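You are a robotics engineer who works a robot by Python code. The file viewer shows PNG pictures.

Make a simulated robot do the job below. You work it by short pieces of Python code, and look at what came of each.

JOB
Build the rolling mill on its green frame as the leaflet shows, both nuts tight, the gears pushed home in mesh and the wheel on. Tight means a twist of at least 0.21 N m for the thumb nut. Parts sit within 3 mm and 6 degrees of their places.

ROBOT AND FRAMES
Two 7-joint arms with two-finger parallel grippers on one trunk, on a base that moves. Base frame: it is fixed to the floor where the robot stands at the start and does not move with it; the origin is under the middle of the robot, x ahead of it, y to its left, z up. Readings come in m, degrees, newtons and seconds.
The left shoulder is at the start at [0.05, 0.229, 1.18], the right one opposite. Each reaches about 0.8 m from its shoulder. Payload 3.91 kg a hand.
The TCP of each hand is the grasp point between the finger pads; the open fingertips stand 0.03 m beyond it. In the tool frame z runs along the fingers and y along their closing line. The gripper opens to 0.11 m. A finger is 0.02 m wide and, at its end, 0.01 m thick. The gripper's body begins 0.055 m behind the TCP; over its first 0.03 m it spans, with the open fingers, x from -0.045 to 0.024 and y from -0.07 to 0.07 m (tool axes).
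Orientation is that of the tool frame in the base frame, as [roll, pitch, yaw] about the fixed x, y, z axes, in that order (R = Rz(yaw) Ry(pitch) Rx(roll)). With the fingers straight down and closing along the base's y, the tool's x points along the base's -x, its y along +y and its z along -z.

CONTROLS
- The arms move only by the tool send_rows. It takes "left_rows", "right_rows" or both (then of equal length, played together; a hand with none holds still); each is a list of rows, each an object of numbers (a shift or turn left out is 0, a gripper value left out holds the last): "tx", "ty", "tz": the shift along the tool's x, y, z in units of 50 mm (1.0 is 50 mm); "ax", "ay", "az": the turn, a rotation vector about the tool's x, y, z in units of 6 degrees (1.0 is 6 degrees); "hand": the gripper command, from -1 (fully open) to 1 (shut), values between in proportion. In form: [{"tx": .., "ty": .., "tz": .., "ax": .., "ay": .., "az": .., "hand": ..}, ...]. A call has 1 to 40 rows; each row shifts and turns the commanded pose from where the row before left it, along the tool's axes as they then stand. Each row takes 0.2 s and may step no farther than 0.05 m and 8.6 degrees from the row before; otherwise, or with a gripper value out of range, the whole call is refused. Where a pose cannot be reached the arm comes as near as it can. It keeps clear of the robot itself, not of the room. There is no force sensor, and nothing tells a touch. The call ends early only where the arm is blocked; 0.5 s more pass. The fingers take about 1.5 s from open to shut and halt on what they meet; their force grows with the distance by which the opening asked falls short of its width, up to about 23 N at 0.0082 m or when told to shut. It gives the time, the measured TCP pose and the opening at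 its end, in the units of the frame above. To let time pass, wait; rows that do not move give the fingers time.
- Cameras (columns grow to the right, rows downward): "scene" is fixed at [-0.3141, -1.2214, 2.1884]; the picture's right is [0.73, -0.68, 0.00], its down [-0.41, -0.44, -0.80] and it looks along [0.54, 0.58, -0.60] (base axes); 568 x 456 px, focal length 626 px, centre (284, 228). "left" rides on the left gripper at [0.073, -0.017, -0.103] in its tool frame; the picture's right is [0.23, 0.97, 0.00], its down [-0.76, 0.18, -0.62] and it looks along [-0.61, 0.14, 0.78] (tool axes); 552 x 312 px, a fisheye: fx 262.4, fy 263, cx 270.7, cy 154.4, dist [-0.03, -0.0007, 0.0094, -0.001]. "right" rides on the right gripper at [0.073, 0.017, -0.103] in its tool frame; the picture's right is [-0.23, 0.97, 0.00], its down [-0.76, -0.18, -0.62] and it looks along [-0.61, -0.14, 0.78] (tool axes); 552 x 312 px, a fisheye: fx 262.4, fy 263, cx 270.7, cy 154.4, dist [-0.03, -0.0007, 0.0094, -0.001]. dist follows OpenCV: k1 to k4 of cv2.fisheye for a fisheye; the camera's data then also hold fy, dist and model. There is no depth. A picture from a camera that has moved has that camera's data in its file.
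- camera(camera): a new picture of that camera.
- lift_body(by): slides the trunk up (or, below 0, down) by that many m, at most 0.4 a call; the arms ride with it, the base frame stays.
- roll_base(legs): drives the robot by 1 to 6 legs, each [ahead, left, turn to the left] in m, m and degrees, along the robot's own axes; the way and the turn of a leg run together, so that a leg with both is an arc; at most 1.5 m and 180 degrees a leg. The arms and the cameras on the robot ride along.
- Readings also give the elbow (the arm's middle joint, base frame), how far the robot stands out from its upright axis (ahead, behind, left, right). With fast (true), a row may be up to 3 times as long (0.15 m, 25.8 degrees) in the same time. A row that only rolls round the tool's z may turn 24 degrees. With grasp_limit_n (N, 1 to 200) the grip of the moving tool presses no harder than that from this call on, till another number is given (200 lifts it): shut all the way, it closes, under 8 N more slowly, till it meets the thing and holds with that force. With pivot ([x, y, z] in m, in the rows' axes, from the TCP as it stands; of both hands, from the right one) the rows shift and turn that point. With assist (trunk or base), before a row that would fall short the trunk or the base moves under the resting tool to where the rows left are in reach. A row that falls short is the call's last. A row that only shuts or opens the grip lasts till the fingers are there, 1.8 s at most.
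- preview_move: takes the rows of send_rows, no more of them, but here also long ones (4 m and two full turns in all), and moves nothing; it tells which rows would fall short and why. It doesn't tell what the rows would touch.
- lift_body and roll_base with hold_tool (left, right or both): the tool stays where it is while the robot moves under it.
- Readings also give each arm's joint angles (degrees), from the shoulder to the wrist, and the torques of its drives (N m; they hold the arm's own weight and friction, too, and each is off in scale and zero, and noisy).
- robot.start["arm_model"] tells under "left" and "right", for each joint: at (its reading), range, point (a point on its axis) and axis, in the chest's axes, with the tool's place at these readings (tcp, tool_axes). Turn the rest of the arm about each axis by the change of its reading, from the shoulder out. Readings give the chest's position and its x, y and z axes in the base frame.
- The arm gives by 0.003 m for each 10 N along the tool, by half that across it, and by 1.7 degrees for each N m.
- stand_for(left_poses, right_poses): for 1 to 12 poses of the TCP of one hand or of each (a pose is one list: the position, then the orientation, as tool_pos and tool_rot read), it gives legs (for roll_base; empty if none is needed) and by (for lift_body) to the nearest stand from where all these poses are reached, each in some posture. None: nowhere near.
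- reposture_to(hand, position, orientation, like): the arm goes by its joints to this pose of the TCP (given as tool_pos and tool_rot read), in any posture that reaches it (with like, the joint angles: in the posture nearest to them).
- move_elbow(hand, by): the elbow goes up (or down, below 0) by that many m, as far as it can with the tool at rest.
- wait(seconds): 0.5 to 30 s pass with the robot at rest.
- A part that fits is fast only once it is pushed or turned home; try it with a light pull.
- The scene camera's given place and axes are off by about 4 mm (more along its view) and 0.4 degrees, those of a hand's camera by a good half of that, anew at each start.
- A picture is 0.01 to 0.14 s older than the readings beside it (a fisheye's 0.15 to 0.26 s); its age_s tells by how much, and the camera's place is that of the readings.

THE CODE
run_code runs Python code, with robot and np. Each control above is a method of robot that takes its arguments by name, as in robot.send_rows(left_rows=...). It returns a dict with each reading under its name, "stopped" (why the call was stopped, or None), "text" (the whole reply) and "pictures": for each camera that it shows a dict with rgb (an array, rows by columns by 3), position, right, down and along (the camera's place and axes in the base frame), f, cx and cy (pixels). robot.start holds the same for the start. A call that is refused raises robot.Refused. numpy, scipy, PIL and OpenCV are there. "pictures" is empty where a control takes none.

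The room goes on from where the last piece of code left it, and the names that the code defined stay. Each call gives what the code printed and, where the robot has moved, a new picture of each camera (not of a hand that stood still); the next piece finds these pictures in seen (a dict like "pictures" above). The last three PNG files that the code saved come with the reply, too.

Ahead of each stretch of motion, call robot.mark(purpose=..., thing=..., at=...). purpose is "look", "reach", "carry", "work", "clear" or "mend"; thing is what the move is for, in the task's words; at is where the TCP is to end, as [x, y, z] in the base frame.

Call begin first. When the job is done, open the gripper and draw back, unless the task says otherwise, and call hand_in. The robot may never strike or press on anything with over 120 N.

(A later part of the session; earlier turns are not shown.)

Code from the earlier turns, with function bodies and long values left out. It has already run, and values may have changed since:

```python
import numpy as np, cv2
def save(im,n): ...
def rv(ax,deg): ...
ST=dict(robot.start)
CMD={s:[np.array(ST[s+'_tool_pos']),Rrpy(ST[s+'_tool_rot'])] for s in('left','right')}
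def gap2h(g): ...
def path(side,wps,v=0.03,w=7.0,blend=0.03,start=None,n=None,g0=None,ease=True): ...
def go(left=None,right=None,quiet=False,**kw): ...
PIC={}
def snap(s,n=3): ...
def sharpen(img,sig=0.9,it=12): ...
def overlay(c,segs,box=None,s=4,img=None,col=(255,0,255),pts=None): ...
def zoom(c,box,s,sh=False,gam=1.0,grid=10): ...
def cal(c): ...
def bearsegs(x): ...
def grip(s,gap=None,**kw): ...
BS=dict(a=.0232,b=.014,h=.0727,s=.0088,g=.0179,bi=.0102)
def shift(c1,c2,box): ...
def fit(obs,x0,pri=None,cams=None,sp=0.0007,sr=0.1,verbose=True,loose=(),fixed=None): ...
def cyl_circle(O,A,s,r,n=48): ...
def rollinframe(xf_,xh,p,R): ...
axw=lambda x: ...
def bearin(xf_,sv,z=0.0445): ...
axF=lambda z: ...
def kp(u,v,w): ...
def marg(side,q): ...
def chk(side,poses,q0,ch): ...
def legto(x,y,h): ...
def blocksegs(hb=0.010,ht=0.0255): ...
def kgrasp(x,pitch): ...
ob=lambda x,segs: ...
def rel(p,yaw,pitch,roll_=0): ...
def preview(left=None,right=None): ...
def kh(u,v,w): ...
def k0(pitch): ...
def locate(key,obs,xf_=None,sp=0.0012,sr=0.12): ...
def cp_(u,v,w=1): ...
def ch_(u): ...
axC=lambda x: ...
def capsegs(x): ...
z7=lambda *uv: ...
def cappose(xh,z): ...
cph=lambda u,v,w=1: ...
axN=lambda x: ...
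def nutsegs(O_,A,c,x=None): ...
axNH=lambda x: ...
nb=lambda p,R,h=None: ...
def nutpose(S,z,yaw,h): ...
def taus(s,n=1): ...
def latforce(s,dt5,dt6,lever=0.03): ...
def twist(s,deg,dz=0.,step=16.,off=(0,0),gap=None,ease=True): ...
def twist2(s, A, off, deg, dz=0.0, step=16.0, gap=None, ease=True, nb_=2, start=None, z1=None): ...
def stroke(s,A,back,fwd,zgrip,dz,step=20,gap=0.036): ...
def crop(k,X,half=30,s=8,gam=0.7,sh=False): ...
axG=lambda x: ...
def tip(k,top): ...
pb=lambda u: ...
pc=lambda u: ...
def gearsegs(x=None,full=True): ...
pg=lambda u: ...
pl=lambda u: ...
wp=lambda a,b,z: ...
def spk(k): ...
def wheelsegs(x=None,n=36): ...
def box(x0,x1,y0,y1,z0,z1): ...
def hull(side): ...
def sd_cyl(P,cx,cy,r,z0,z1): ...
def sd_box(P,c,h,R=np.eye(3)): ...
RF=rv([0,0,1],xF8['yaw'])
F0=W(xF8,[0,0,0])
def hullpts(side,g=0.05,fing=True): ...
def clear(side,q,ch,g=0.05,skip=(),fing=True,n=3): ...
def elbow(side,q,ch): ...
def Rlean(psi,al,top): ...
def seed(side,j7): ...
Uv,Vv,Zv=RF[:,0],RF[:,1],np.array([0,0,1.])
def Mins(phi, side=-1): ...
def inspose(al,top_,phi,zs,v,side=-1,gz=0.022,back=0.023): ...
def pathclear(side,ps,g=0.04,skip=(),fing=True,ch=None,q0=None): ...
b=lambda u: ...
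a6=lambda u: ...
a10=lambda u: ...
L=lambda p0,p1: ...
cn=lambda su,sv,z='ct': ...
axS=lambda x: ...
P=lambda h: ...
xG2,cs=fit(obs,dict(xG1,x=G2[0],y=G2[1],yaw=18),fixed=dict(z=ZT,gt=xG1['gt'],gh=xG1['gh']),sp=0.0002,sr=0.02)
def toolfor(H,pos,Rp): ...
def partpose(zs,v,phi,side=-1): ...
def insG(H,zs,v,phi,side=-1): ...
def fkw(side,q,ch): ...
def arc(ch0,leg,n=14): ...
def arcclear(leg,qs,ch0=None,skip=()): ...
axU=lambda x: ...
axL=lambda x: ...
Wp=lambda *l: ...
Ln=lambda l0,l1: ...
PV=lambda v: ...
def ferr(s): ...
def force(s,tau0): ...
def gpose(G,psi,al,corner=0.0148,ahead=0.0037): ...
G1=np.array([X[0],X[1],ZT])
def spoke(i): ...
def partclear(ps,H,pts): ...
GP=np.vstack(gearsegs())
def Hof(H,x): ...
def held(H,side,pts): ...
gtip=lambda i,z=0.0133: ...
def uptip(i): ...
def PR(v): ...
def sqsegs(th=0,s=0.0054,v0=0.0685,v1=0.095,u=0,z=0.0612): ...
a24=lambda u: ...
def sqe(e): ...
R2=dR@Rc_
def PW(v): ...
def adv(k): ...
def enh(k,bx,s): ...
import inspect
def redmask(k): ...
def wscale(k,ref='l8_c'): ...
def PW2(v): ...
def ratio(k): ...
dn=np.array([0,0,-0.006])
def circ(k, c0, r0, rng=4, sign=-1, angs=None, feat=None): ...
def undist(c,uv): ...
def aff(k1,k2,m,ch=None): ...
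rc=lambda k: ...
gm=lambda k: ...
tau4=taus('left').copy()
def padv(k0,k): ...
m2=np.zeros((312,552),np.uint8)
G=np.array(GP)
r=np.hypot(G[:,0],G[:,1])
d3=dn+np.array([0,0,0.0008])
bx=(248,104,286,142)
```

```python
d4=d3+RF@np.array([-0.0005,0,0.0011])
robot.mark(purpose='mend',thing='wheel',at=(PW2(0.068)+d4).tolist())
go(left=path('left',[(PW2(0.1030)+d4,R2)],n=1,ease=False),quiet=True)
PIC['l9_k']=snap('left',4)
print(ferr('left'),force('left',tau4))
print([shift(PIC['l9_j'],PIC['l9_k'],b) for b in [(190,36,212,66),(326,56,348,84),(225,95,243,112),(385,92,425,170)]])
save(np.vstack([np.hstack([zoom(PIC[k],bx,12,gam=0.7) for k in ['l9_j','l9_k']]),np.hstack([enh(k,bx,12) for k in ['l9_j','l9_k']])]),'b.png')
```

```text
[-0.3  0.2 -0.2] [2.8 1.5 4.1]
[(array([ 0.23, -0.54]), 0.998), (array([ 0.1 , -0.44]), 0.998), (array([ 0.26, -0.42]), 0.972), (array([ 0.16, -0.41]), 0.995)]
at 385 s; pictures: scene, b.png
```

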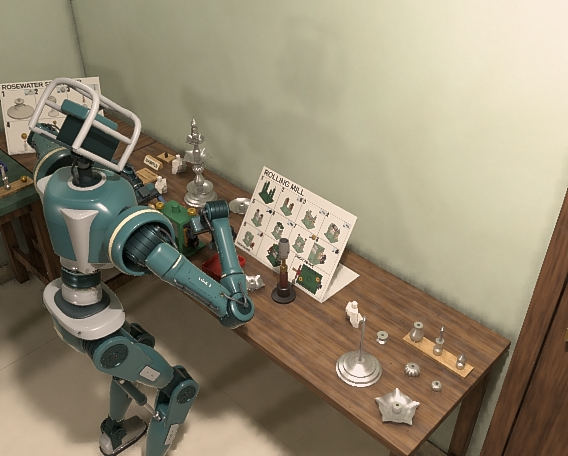

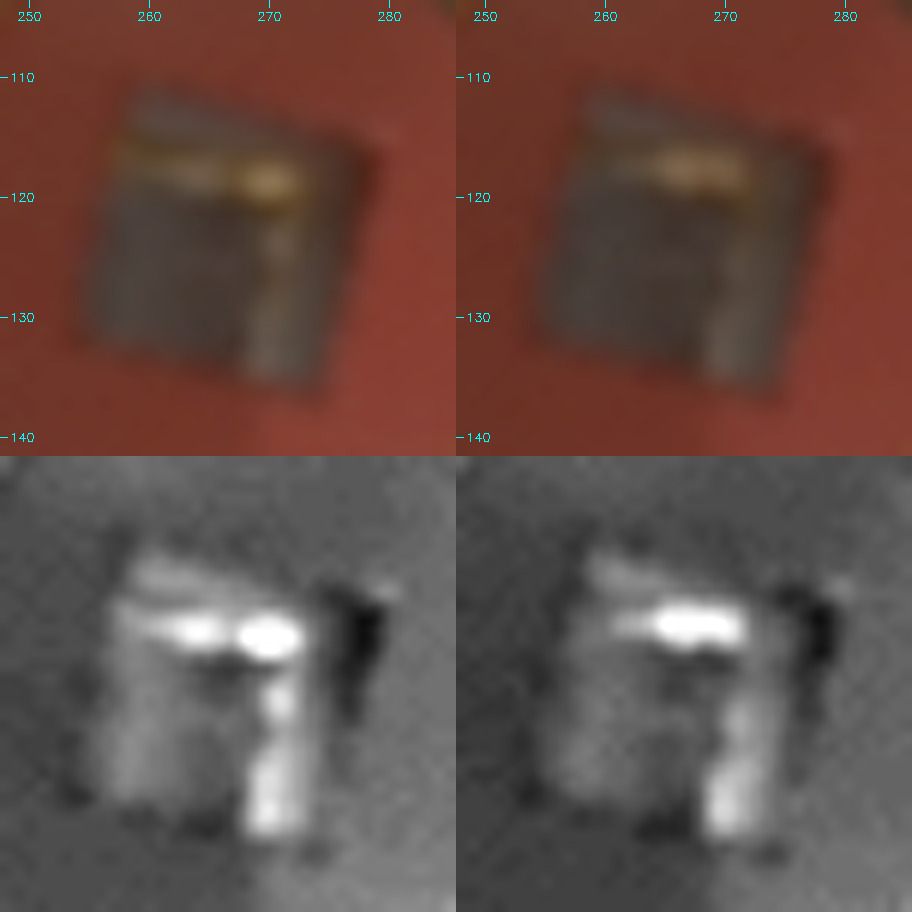

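```python
d5=d4+RF@np.array([-0.0002,0,0.0006])
go(left=[(PW2(0.1020)+d5,R2,1.0)]+path('left',[(PW2(0.094)+d5,R2)],n=3,ease=False,start=(PW2(0.1020)+d5,R2)),quiet=True)
Fw=force('left',tau4); e_=ferr('left'); print('entry',e_,Fw)
PIC['l9_l']=snap('left',2)
if abs(Fw[1])<5 and e_[1]<2.5:
    d6=d4+np.array([0,0,-0.0004])
    robot.mark(purpose='work',thing='wheel',at=(PW2(0.068)+d6).tolist())
    go(left=path('left',[(PW2(0.068)+d6,R2)],v=0.006),quiet=True)
    PIC['l9_m']=snap('left',2); print('pressed',ferr('left'),force('left',tau4),'hand advance',padv('l9_g','l9_m'),aff('l9_g','l9_m',m2,rc))
save(np.hstack([zoom(PIC[k],(244,96,290,144),8,gam=0.7) for k in ['l9_l','l9_m','l9_g'] if k in PIC]),'b.png')
```

```text
entry [-1.2 -0.1  0.8] [-0.7  1.4  7.2]
pressed [ 1.1  4.8 -0.5] [  1.8 -13.1   3.3] hand advance -0.42 (0.996, np.float32(0.9997), np.float32(1.0024))
at 388 s; pictures: scene, left, b.png
```

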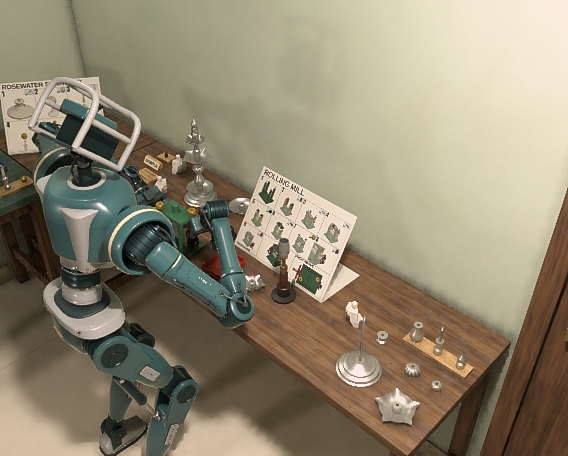

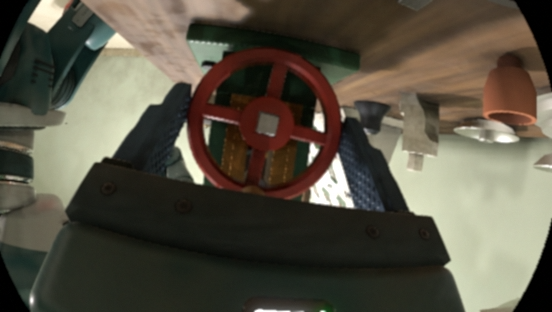

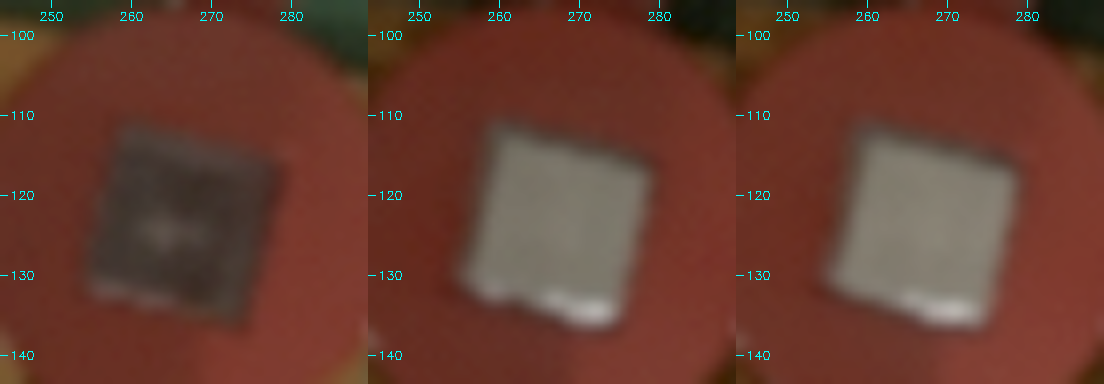

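```python
PIC['l9_n']=snap('left',5); PIC['r9_n']=snap('right',3)
print('hand advance',padv('l9_g','l9_n'),aff('l9_g','l9_n',m2,rc),ferr('left'),force('left',tau4))
print([shift(PIC['r8_h'],PIC['r9_n'],b) for b in [(254,44,280,68),(259,76,285,100),(305,28,335,62)]])
for k in ['l9_g','l9_h','l9_i','l9_n']:
    im=PIC[k]['rgb'].astype(float); print(k,round(im[117:129,261:273,1].mean()/im[141:146,258:268,0].mean(),3),round(im[131:137,262:276].mean(2).max()/im[117:129,261:273].mean(),3))
save(np.hstack([zoom(PIC[k],(244,96,290,144),8,gam=0.7) for k in ['l9_h','l9_n','l9_g']]),'b.png')
```

```text
hand advance -0.46 (0.996, np.float32(0.9998), np.float32(1.0023)) [ 1.1  4.8 -0.5] [  1.8 -13.1   3.3]
[(array([-0.33, -0.05]), 0.967), (array([-0.32, -0.26]), 0.987), (array([-0.13, -0.14]), 0.995)]
l9_g 1.25 1.653
l9_h 1.159 1.393
l9_i 0.8 0.876
l9_n 1.242 1.751
at 388 s; pictures: b.png
```

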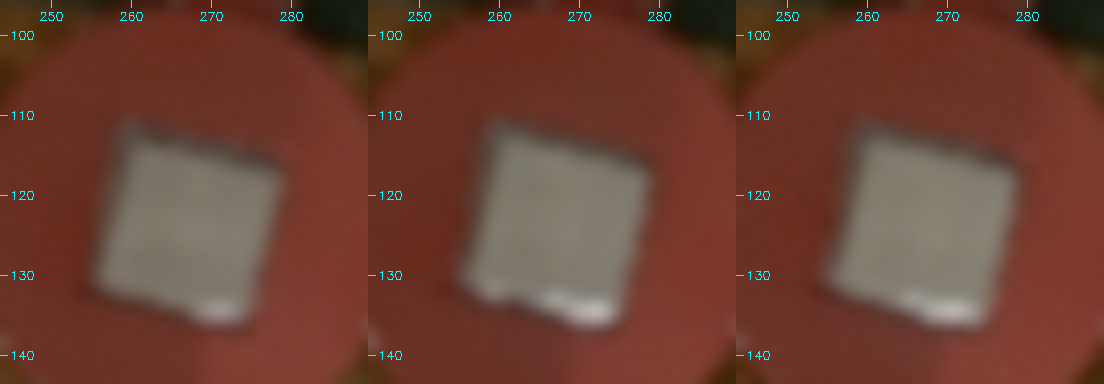

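```python
robot.mark(purpose='work',thing='wheel',at=(PW2(0.0762)+d6).tolist())
go(left=path('left',[(PW2(0.0762)+d6,R2)],n=4),quiet=True)
PIC['l9_o']=snap('left',5)
print('hand advance',padv('l9_n','l9_o'),aff('l9_n','l9_o',m2,rc),ferr('left'),force('left',tau4))
for k in ['l9_g','l9_h','l9_n','l9_o']:
    im=PIC[k]['rgb'].astype(float); print(k,round(im[117:129,261:273,1].mean()/im[141:146,258:268,0].mean(),3),round(im[131:137,262:276].mean(2).max()/im[117:129,261:273].mean(),3))
save(np.hstack([zoom(PIC[k],(244,96,290,144),8,gam=0.7) for k in ['l9_n','l9_o']]),'b.png')
# plan the withdrawal: back along the shaft, then up to where the camera sees the whole mill
print(CMD['left'][0], ST['left_joint angles'])
```

```text
hand advance -0.91 (0.994, np.float32(1.0022), np.float32(1.0005)) [ 0.4  0.5 -2.9] [0.8 1.8 4.4]
l9_g 1.25 1.653
l9_h 1.159 1.393
l9_n 1.242 1.751
l9_o 1.054 1.086
[0.58806475 0.42477234 0.87315046] [78.7, 76.4, -116.9, 108.4, -30.9, 38.0, 73.3]
at 389 s; pictures: scene, b.png
```

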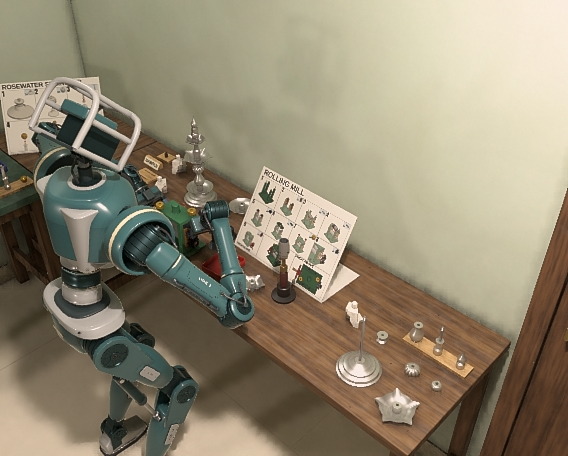

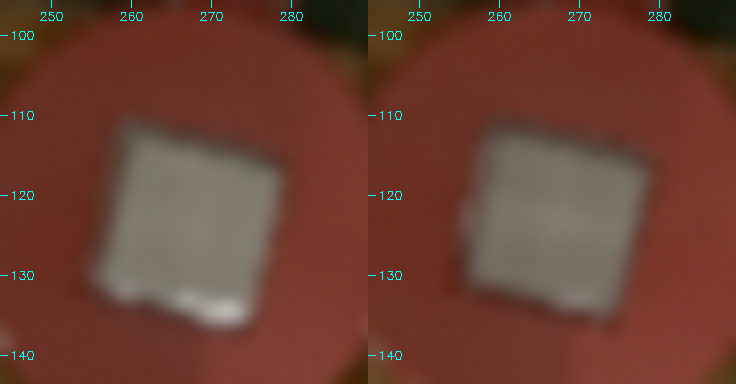

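```python
robot.mark(purpose='work',thing='wheel',at=(PW2(0.068)+d6).tolist())
go(left=path('left',[(PW2(0.068)+d6,R2)],n=3,ease=False),quiet=True)
print(ferr('left'),force('left',tau4))
robot.mark(purpose='clear',thing='wheel',at=(PW2(0.0725)+d6).tolist())
go(left=[(PW2(0.0725)+d6,R2,1.0),(PW2(0.0725)+d6,R2,gap2h(0.11))])
PIC['l9_p']=snap('left',5)
def seat(k):
    im=PIC[k]['rgb'].astype(float); return round(im[117:129,261:273,1].mean()/im[141:146,258:268,0].mean(),3),round(im[131:137,262:276].mean(2).max()/im[117:129,261:273].mean(),3)
print([(k,seat(k)) for k in ['l9_g','l9_n','l9_o','l9_p']])
save(np.hstack([zoom(PIC[k],(244,96,290,144),8,gam=0.7) for k in ['l9_n','l9_p']]),'b.png')
R1g=PIC['r8_d']['cmd'][1]
PG=lambda v,z:F0+RF@np.array([0.0007,v,z])
print(CMD['right'],R1g, ST['right_joint angles'])
psU=path('right',[(PG(-0.140,0.122),R1g,0.04),(PG(-0.116,0.1156),R1g,0.04)],v=0.02)
pathclear('right',psU,g=0.04,skip=('frame','upgear'))
psL=path('right',[(PG(-0.135,0.1156),R1g,0.04),(PG(-0.135,0.0761),R1g,0.04),(PG(-0.116,0.0761),R1g,0.04)],v=0.02,start=psU[-1][:2])
pathclear('right',psU+psL,g=0.04,skip=('frame','upgear'))
```

```text
[-0.8  5.3 -0.5] [ 1.2 -8.5  5.3]
left t 391.9 pos [0.5882 0.4203 0.8731] err mm [-0.1 -0.8 -0.1] rot err [-0.22 -0.04 -0.05] gap 0.1094 
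   q [78.3, 75.9, -116.6, 108.4, -30.6, 37.7, 73.3] tau [10.2, 2.39, 7.79, 2.07, 0.81, 0.31, 0.08]
   chest [0.2307, 0.1904, 1.1831] base [0.2316, 0.1914, -0.5]
[('l9_g', (np.float64(1.25), np.float64(1.653))), ('l9_n', (np.float64(1.242), np.float64(1.751))), ('l9_o', (np.float64(1.054), np.float64(1.086))), ('l9_p', (np.float64(1.151), np.float64(1.619)))]
[array([0.572, 0.125, 0.985]), array([[-0.20634454, -0.97068098,  0.1232898 ],
       [-0.75478048,  0.23808566,  0.61124598],
       [-0.62267838,  0.03307053, -0.78177873]])] [[ 0.01287664 -0.99738721 -0.07108412]
 [-0.60857336 -0.06422421  0.79089425]
 [-0.79339313  0.03307584 -0.60781028]] [32.0, 36.5, -36.3, 133.5, -111.4, 86.3, 172.3]
right 8 rows; end q [  28.   26.  -42.  110. -104.   72.  138.] err 0.0 margin 2 [((0.042, 7), 'knob'), ((0.07, 5), 'star'), ((0.071, 7), 'tray'), ((0.094, 7), 'dknob'), ((0.095, 7), 'table')]
right 14 rows; end q [  24.   25.  -44.  106. -105.   69.  132.] err 0.0 margin 2 [((0.031, 12), 'tray'), ((0.033, 11), 'star'), ((0.042, 7), 'knob'), ((0.058, 12), 'table'), ((0.076, 13), 'dknob')]
at 392 s; pictures: scene, left, b.png
```

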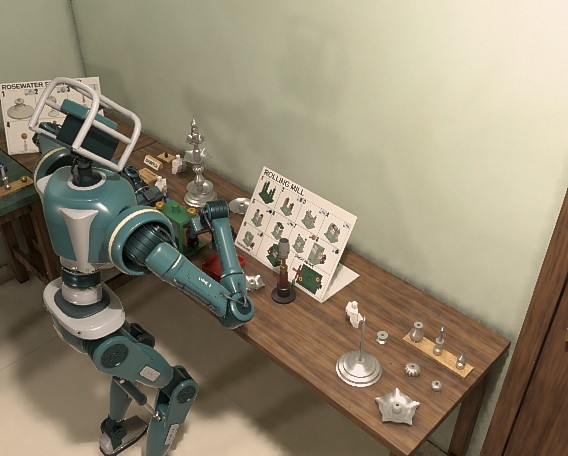

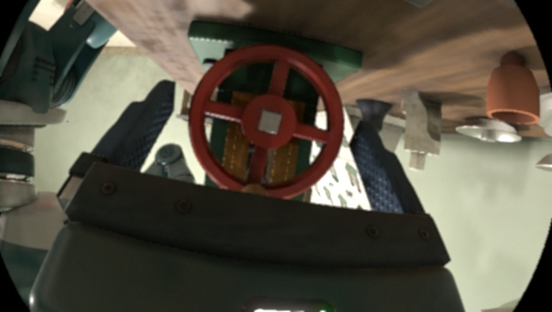

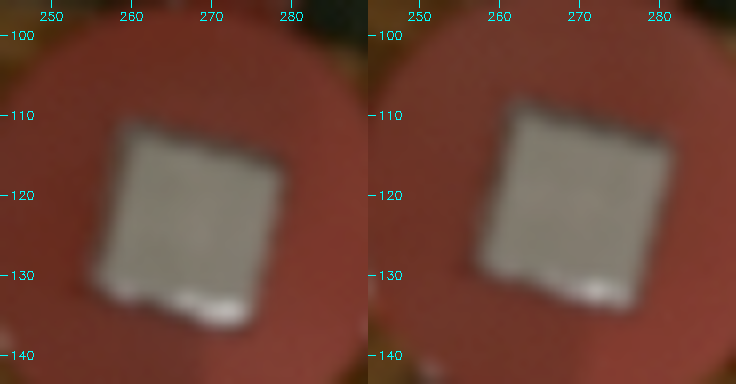

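```python
robot.mark(purpose='reach',thing='upper gear',at=PG(-0.116,0.1156).tolist())
psU=path('right',[(PG(-0.145,0.126),R1g,0.04),(PG(-0.126,0.1156),R1g,0.04)],v=0.02)
go(right=psU)
PIC['r9_a']=snap('right',3)
c=cal(PIC['r9_a'])
S_=[]
for z_ in (0.0616,0.101):
    O_=F0+RF@np.array([0.0005,0,z_]); S_+=[cyl_circle(O_,-Vv,0.0701+0.0267,0.0117),cyl_circle(O_,-Vv,0.0701+0.0267,0.0068)]
save(overlay(c,S_,(200,40,350,190),6,img=zoom(c,(0,0,552,312),1,gam=0.6,grid=0)),'a.png')
```

```text
right t 393.9 pos [0.603  0.1885 0.9134] err mm [-1.1 -0.7 -0.7] rot err [ 0.1   0.05 -0.24] gap 0.04 
   q [26.9, 27.1, -41.2, 110.9, -102.9, 72.4, 137.4] tau [10.13, 0.04, 4.21, 5.54, 0.28, -0.73, 0.13]
   chest [0.2307, 0.1904, 1.1831] base [0.2316, 0.1914, -0.5]
at 394 s; pictures: scene, right, a.png
```

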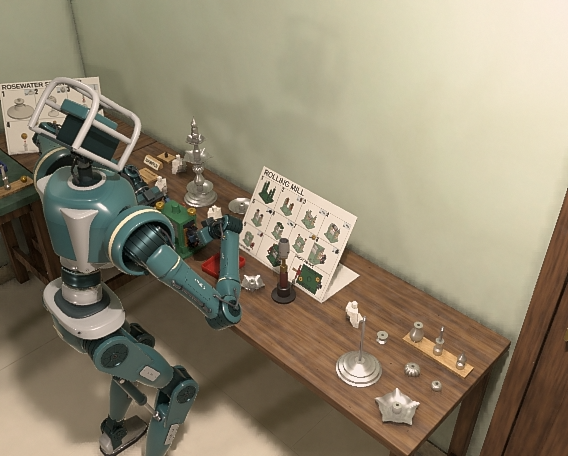

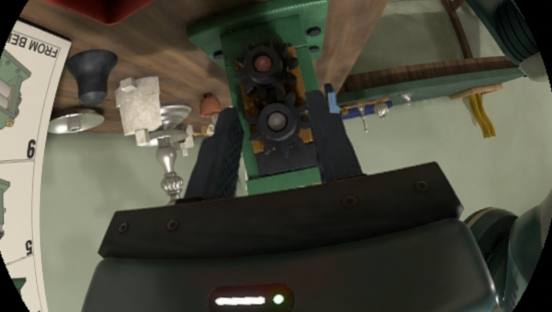

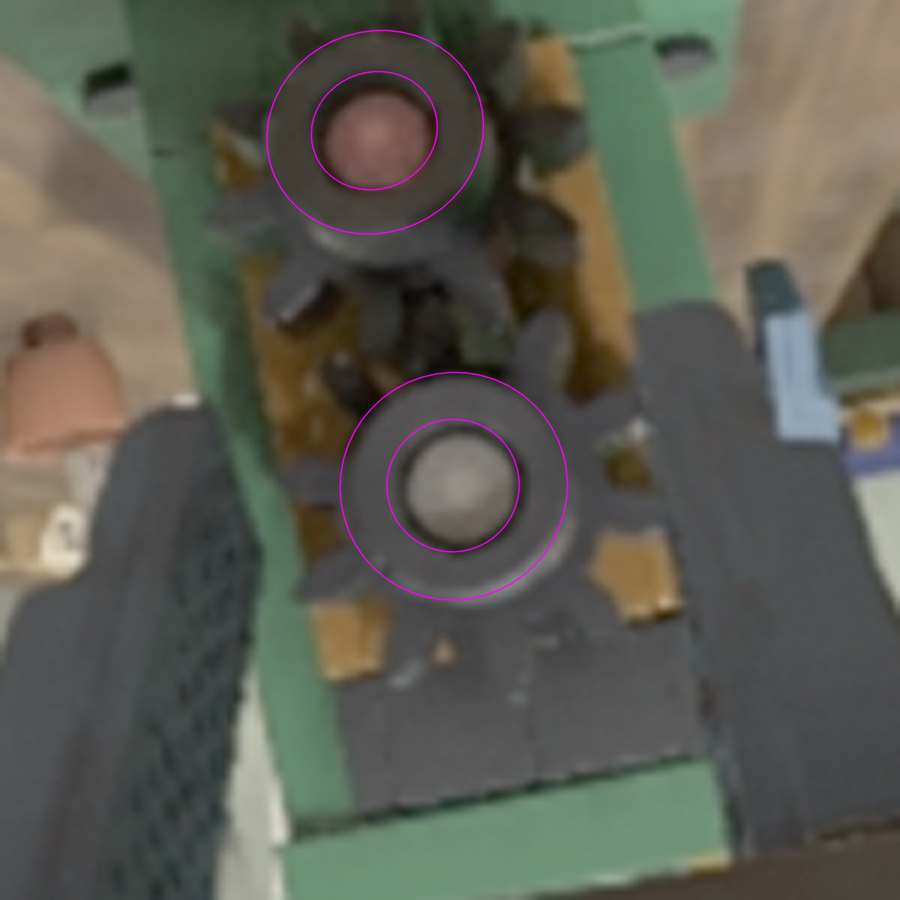

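```python
go(right=path('right',[(PG(-0.1158,0.1154),R1g,0.030)],n=3),quiet=True)
grip('right')
PIC['r9_b']=snap('right',3); tau5=taus('right').copy(); e5=ferr('right'); print(e5)
def gscale(k0,k):
    m=np.zeros((312,552),np.uint8); m[0:75,175:345]=255; cv2.circle(m,(262,60),36,0,-1)
    a_=shift(PIC[k0],PIC[k],(180,10,215,55))[0]; b_=shift(PIC[k0],PIC[k],(300,8,335,62))[0]
    return a_,b_
def hubs(k): 
    im=PIC[k]['rgb'].astype(float); return round(im[116:123,270:277].mean()/im[105:108,268:276].mean(),3)
robot.mark(purpose='work',thing='upper gear',at=PG(-0.1188,0.1154).tolist())
go(right=path('right',[(PG(-0.1186,0.1154),R1g)],n=2,ease=False),quiet=True)
PIC['r9_c']=snap('right',3); print('2.8 mm',ferr('right'),force('right',tau5),gscale('r9_b','r9_c'),hubs('r9_b'),hubs('r9_c'))
save(np.hstack([zoom(PIC[k],(230,30,320,150),6,gam=0.6) for k in ['r9_b','r9_c']]),'a.png')
```

```text
right t 395.4 pos [0.6035 0.1987 0.9148] err mm [ 0.1 -0.7  0.9] rot err [ 0.1  -0.01 -0.12] gap 0.0233 
   q [27.4, 25.7, -42.2, 110.6, -104.2, 72.1, 138.5] tau [9.93, 0.2, 3.84, 4.58, 0.35, -0.69, 0.1]
   chest [0.2307, 0.1904, 1.1831] base [0.2316, 0.1914, -0.5]
[ 0.  -0.7  0.9]
2.8 mm [0.1 1.8 0.8] [-1.9 -9.   1.5] (array([-0.09, -0.04]), array([-0.09, -0.15])) 4.244 4.195
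at 396 s; pictures: scene, right, a.png
```

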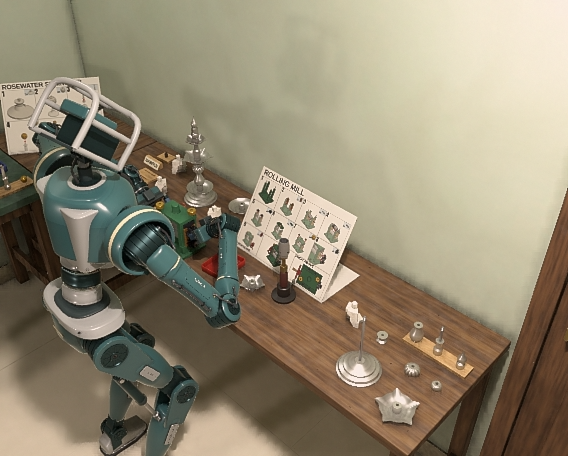

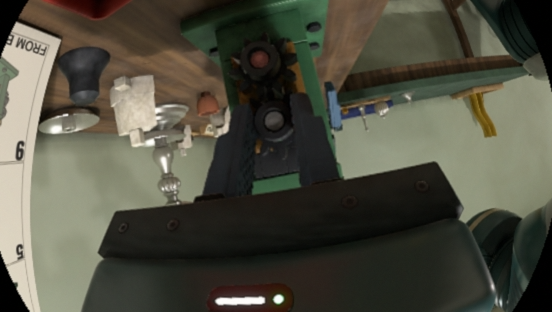

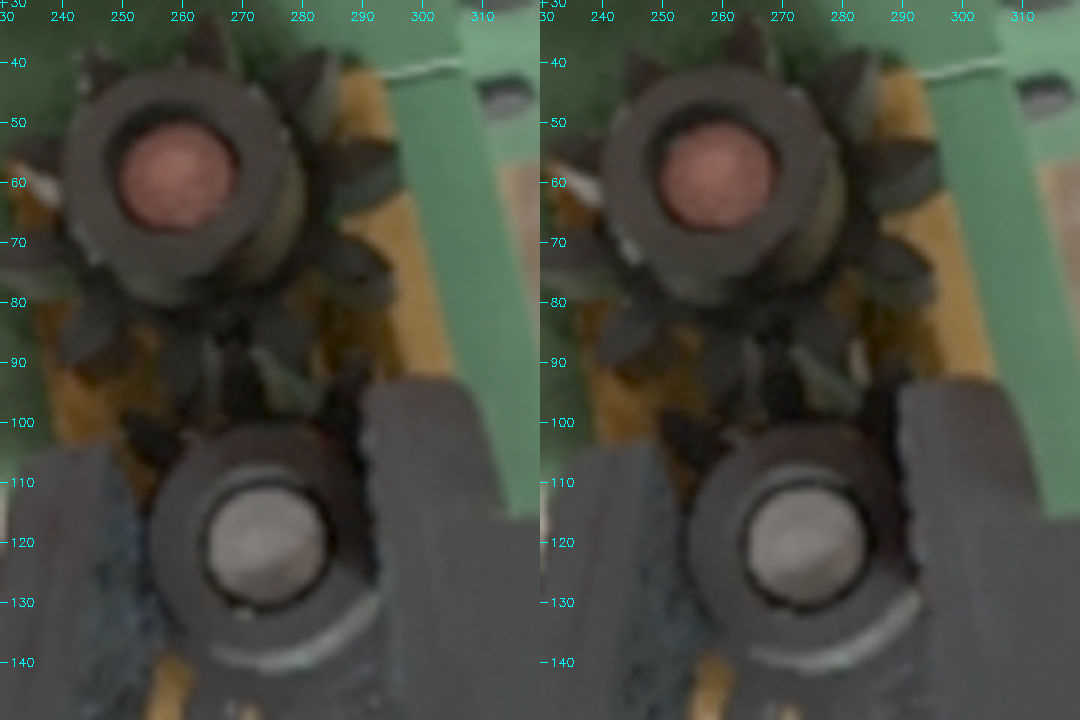

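```python
robot.mark(purpose='clear',thing='upper gear',at=PG(-0.1186,0.1154).tolist())
grip('right',0.036,quiet=True)
PIC['r9_d']=snap('right',4); print(ferr('right'),force('right',tau5),gscale('r9_b','r9_d'))
m3=np.zeros((312,552),np.uint8); m3[5:90,180:335]=255
print(aff('r9_b','r9_c',m3),aff('r9_b','r9_d',m3),aff('r9_b','r9_a',m3) )
save(np.hstack([zoom(PIC[k],(230,30,320,150),6,gam=0.6) for k in ['r9_c','r9_d']]),'a.png')
```

```text
[-0.6 -0.6  0. ] [-1.1 -2.   1. ] (array([2.43, 0.27]), array([0.87, 0.35]))
(0.999, np.float32(0.9995), np.float32(0.9992)) (0.996, np.float32(0.9874), np.float32(0.9877)) (0.984, np.float32(0.9547), np.float32(0.9495))
at 397 s; pictures: scene, right, a.png
```

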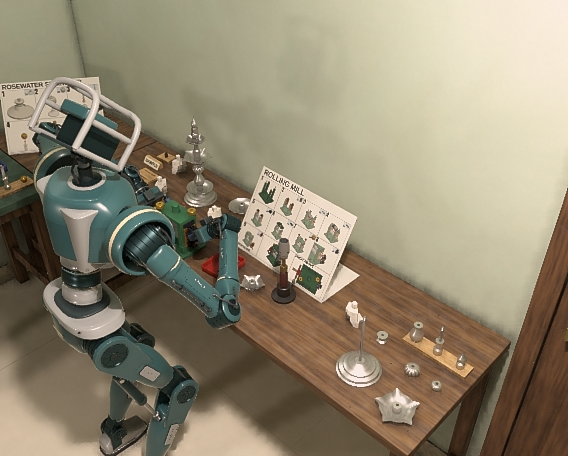

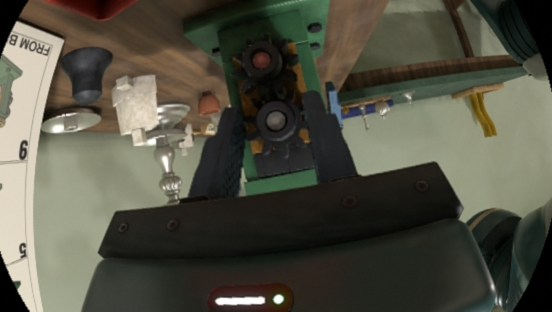

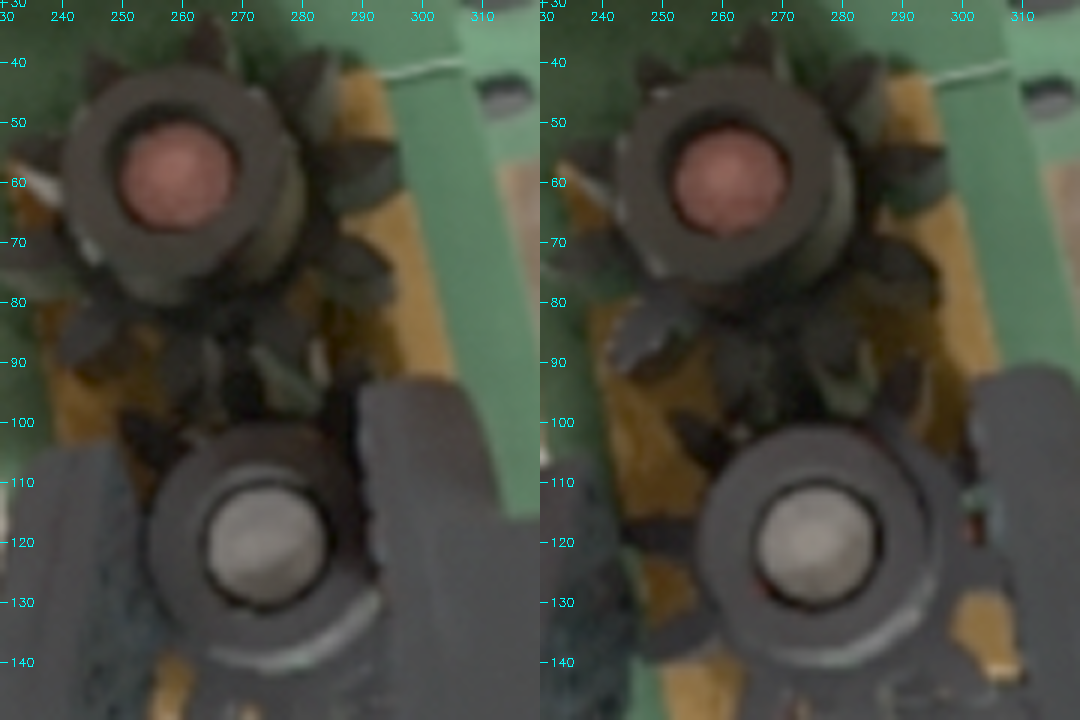

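```python
m4=np.zeros((312,552),np.uint8); m4[18:84,182:350]=255
for k in ['r8_b','r8_p66','r8_p62','r8_p58','r8_d']:
    c_=PIC[k]; print(k,'cmd v',round((RF.T@(c_['cmd'][0]-F0))[1]*1000,1),aff('r8_c',k,m4))
m5=np.zeros((312,552),np.uint8); cv2.circle(m5,(274,119),24,255,-1)
print('gear in the pads',[(k,aff('r8_c',k,m5)) for k in ['r8_b','r8_p62','r8_d']])
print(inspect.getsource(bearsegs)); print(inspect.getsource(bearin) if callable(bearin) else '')
```

```text
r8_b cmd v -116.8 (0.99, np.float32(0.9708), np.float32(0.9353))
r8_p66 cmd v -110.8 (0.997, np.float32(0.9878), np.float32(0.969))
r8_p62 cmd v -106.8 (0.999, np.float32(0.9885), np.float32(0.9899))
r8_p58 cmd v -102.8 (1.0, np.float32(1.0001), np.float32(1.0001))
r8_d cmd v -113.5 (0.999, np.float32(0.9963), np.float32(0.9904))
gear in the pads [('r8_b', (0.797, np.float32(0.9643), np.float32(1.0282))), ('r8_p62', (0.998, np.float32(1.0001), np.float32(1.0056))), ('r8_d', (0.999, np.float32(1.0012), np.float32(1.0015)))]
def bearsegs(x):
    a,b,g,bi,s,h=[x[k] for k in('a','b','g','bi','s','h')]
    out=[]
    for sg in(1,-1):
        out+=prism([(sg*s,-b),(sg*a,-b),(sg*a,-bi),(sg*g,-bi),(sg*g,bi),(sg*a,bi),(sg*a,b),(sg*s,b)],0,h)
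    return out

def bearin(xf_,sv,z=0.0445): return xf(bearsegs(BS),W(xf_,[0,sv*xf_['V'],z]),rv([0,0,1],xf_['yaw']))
at 397 s; pictures: none, as the robot has not moved
```

```python
for k in ['r8_b','r8_p66','r8_p62','r8_p58','r8_d']:
    a_=shift(PIC['r8_c'],PIC[k],(180,55,205,88)); b_=shift(PIC['r8_c'],PIC[k],(322,18,352,50)); d_=(b_[0]-a_[0])@np.array([0.974,-0.226])/162*158/0.86
    im=PIC[k]['rgb'].astype(float)
    sh_=im[114:126,268:280].mean(); hb=im[128:133,256:261].mean(); ref=im[140:160,300:315].mean()
    print(k,a_,b_,'advance mm',round(d_,2),'shaft/finger',round(sh_/ref,3),'upper gear',shift(PIC['r8_c'],PIC[k],(264,165,302,188)))
save(np.hstack([zoom(PIC[k],(250,96,300,190),6,gam=0.55) for k in ['r8_p66','r8_p62','r8_c','r8_d']]),'a.png')
```

```text
r8_b (array([2.15, 1.18]), 0.995) (array([-1.8 ,  2.43]), 0.993) advance mm -4.68 shaft/finger 1.071 upper gear (array([-0.59, -0.68]), 0.991)
r8_p66 (array([0.44, 0.37]), 0.999) (array([-1.27,  0.76]), 0.996) advance mm -1.99 shaft/finger 1.791 upper gear (array([-0.72, -0.29]), 0.994)
r8_p62 (array([0.23, 0.64]), 0.999) (array([-1.13,  0.67]), 0.995) advance mm -1.51 shaft/finger 2.034 upper gear (array([-0.72,  0.04]), 0.996)
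r8_p58 (array([0.02, 0.01]), 1.0) (array([0.  , 0.01]), 1.0) advance mm -0.02 shaft/finger 1.994 upper gear (array([-0.02, -0.01]), 1.0)
r8_d (array([ 0.03, -0.29]), 0.999) (array([-0.08, -0.22]), 0.997) advance mm -0.14 shaft/finger 2.037 upper gear (array([-0.17,  0.01]), 0.998)
at 397 s; pictures: a.png
```

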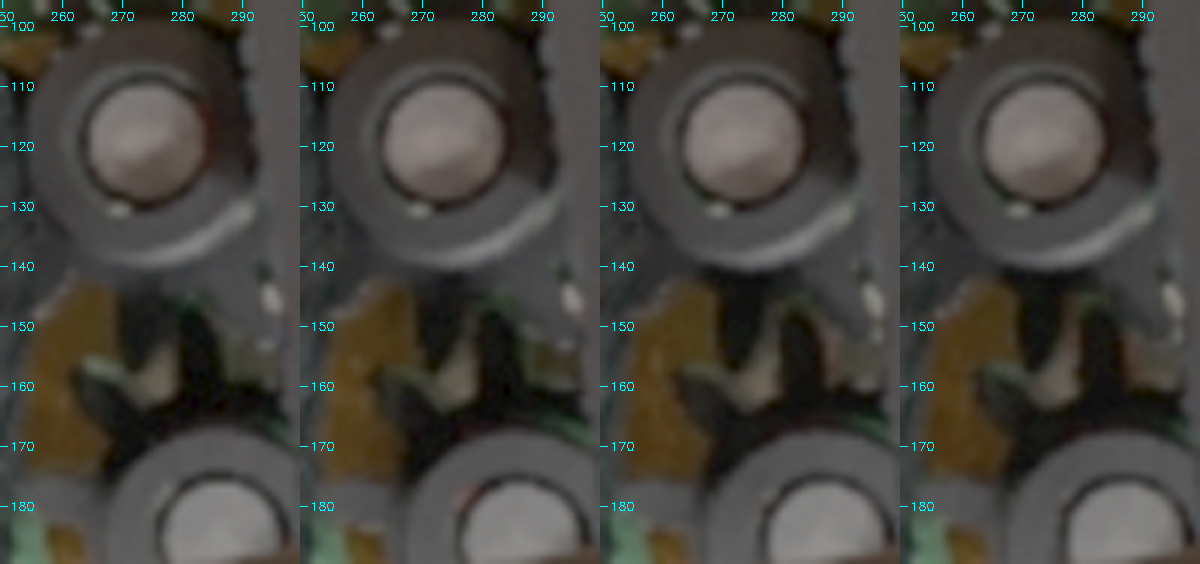

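```python
print({k:round(float(v),4) for k,v in BS.items()})
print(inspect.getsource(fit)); 
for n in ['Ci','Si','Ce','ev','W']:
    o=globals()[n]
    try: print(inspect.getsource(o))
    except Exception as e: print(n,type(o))
ims=[cv2.resize(PIC[k]['rgb'],None,fx=1.2,fy=1.2,interpolation=cv2.INTER_CUBIC) for k in ['l3_a','r3_a','l3_c','r3_c','l3_e','r3_e','l6_d','l8_a']]
save(np.vstack([np.hstack(ims[i:i+2]) for i in range(0,8,2)]),'a.png')
```

```text
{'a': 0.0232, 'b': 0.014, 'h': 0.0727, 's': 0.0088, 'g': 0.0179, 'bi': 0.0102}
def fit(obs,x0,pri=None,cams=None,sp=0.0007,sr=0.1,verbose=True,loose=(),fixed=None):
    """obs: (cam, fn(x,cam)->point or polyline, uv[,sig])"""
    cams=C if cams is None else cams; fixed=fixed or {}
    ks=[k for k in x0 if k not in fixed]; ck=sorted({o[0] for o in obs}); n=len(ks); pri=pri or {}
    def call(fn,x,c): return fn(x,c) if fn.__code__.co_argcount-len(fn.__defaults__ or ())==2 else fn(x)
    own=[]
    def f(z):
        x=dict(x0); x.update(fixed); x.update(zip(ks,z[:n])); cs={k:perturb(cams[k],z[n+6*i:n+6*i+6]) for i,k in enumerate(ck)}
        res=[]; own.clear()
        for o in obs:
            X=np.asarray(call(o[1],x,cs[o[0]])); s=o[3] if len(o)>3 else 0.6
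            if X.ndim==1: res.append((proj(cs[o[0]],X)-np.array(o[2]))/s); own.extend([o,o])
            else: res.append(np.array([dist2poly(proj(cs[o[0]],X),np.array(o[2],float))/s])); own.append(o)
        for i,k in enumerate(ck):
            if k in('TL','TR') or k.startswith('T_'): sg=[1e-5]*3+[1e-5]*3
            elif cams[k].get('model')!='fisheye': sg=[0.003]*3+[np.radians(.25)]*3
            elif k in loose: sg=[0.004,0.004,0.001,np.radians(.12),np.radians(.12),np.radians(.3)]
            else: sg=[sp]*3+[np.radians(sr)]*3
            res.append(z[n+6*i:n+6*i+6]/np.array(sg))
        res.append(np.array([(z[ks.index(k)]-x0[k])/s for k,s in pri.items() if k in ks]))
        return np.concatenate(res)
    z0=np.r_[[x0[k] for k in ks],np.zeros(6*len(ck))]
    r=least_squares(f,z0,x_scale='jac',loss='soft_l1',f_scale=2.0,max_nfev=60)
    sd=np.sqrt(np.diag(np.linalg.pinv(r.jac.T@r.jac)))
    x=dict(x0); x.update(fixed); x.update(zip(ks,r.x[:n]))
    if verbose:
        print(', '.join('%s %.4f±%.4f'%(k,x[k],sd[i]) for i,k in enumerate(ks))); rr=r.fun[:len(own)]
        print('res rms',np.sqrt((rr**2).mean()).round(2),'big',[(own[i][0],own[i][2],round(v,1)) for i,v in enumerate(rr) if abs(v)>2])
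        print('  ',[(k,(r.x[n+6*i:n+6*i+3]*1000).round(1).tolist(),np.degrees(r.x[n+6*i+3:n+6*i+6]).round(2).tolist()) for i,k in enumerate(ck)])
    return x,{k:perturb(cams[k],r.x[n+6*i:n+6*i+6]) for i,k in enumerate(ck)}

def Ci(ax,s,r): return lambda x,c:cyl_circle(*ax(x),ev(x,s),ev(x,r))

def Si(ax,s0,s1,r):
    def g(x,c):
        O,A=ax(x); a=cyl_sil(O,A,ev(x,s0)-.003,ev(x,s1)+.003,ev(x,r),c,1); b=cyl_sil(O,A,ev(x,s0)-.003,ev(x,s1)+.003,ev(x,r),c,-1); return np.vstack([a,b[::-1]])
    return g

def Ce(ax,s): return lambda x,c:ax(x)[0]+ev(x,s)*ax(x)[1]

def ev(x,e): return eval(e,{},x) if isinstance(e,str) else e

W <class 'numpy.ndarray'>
at 397 s; pictures: a.png
```

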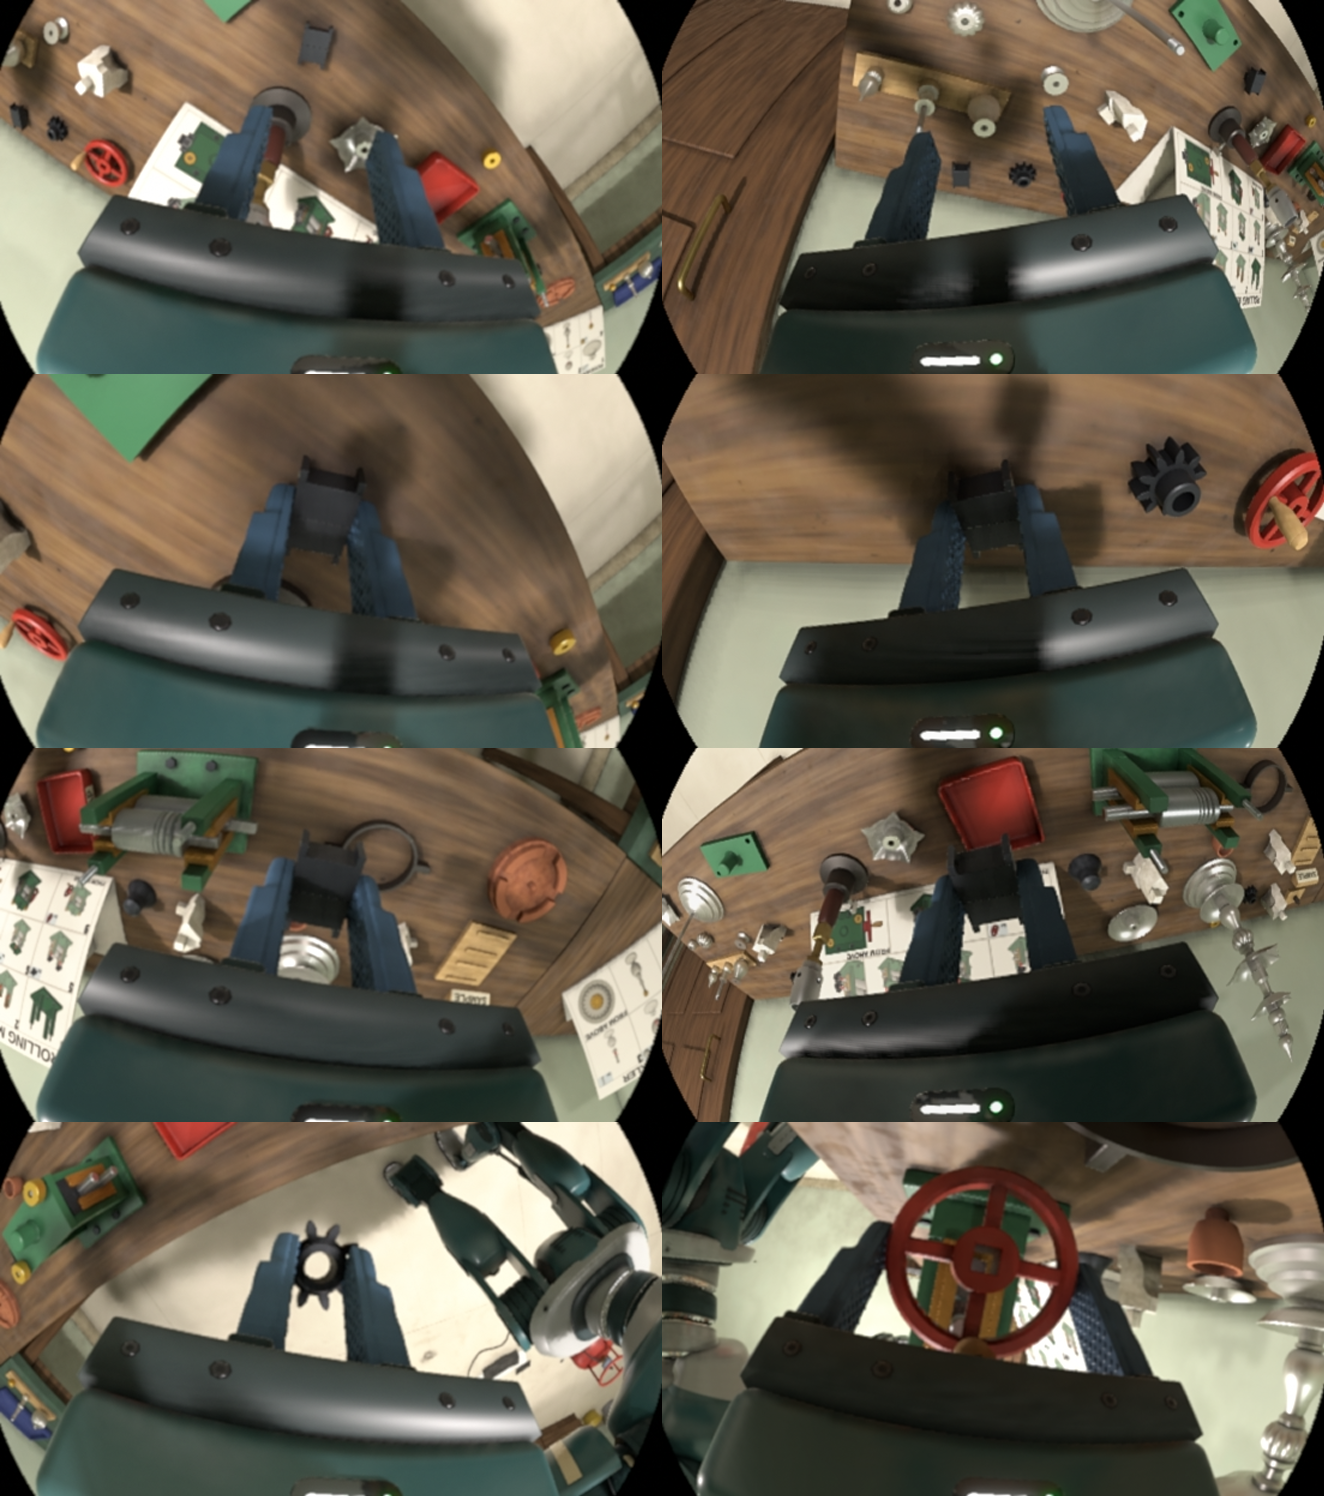

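```python
def W(x,p): return np.array([x['x'],x['y'],x['z']])+rv([0,0,1],x['yaw'])@np.array(p,float)
im=zoom(PIC['r9_i'],(0,0,160,280),4,sh=True,grid=0)[::-1,::-1].copy()
save(im,'a.png')
for k,n in (('lf1','b.png'),('lf2','c.png')):
    c_=PIC[k]; a=c_['rgb'] if isinstance(c_,dict) else c_
    print(k,a.shape); save(cv2.resize(sharpen(a,0.7,8),None,fx=2.6,fy=2.6,interpolation=cv2.INTER_CUBIC),n)
```

```text
lf1 (312, 552, 3)
lf2 (312, 552, 3)
at 397 s; pictures: a.png, b.png, c.png
```

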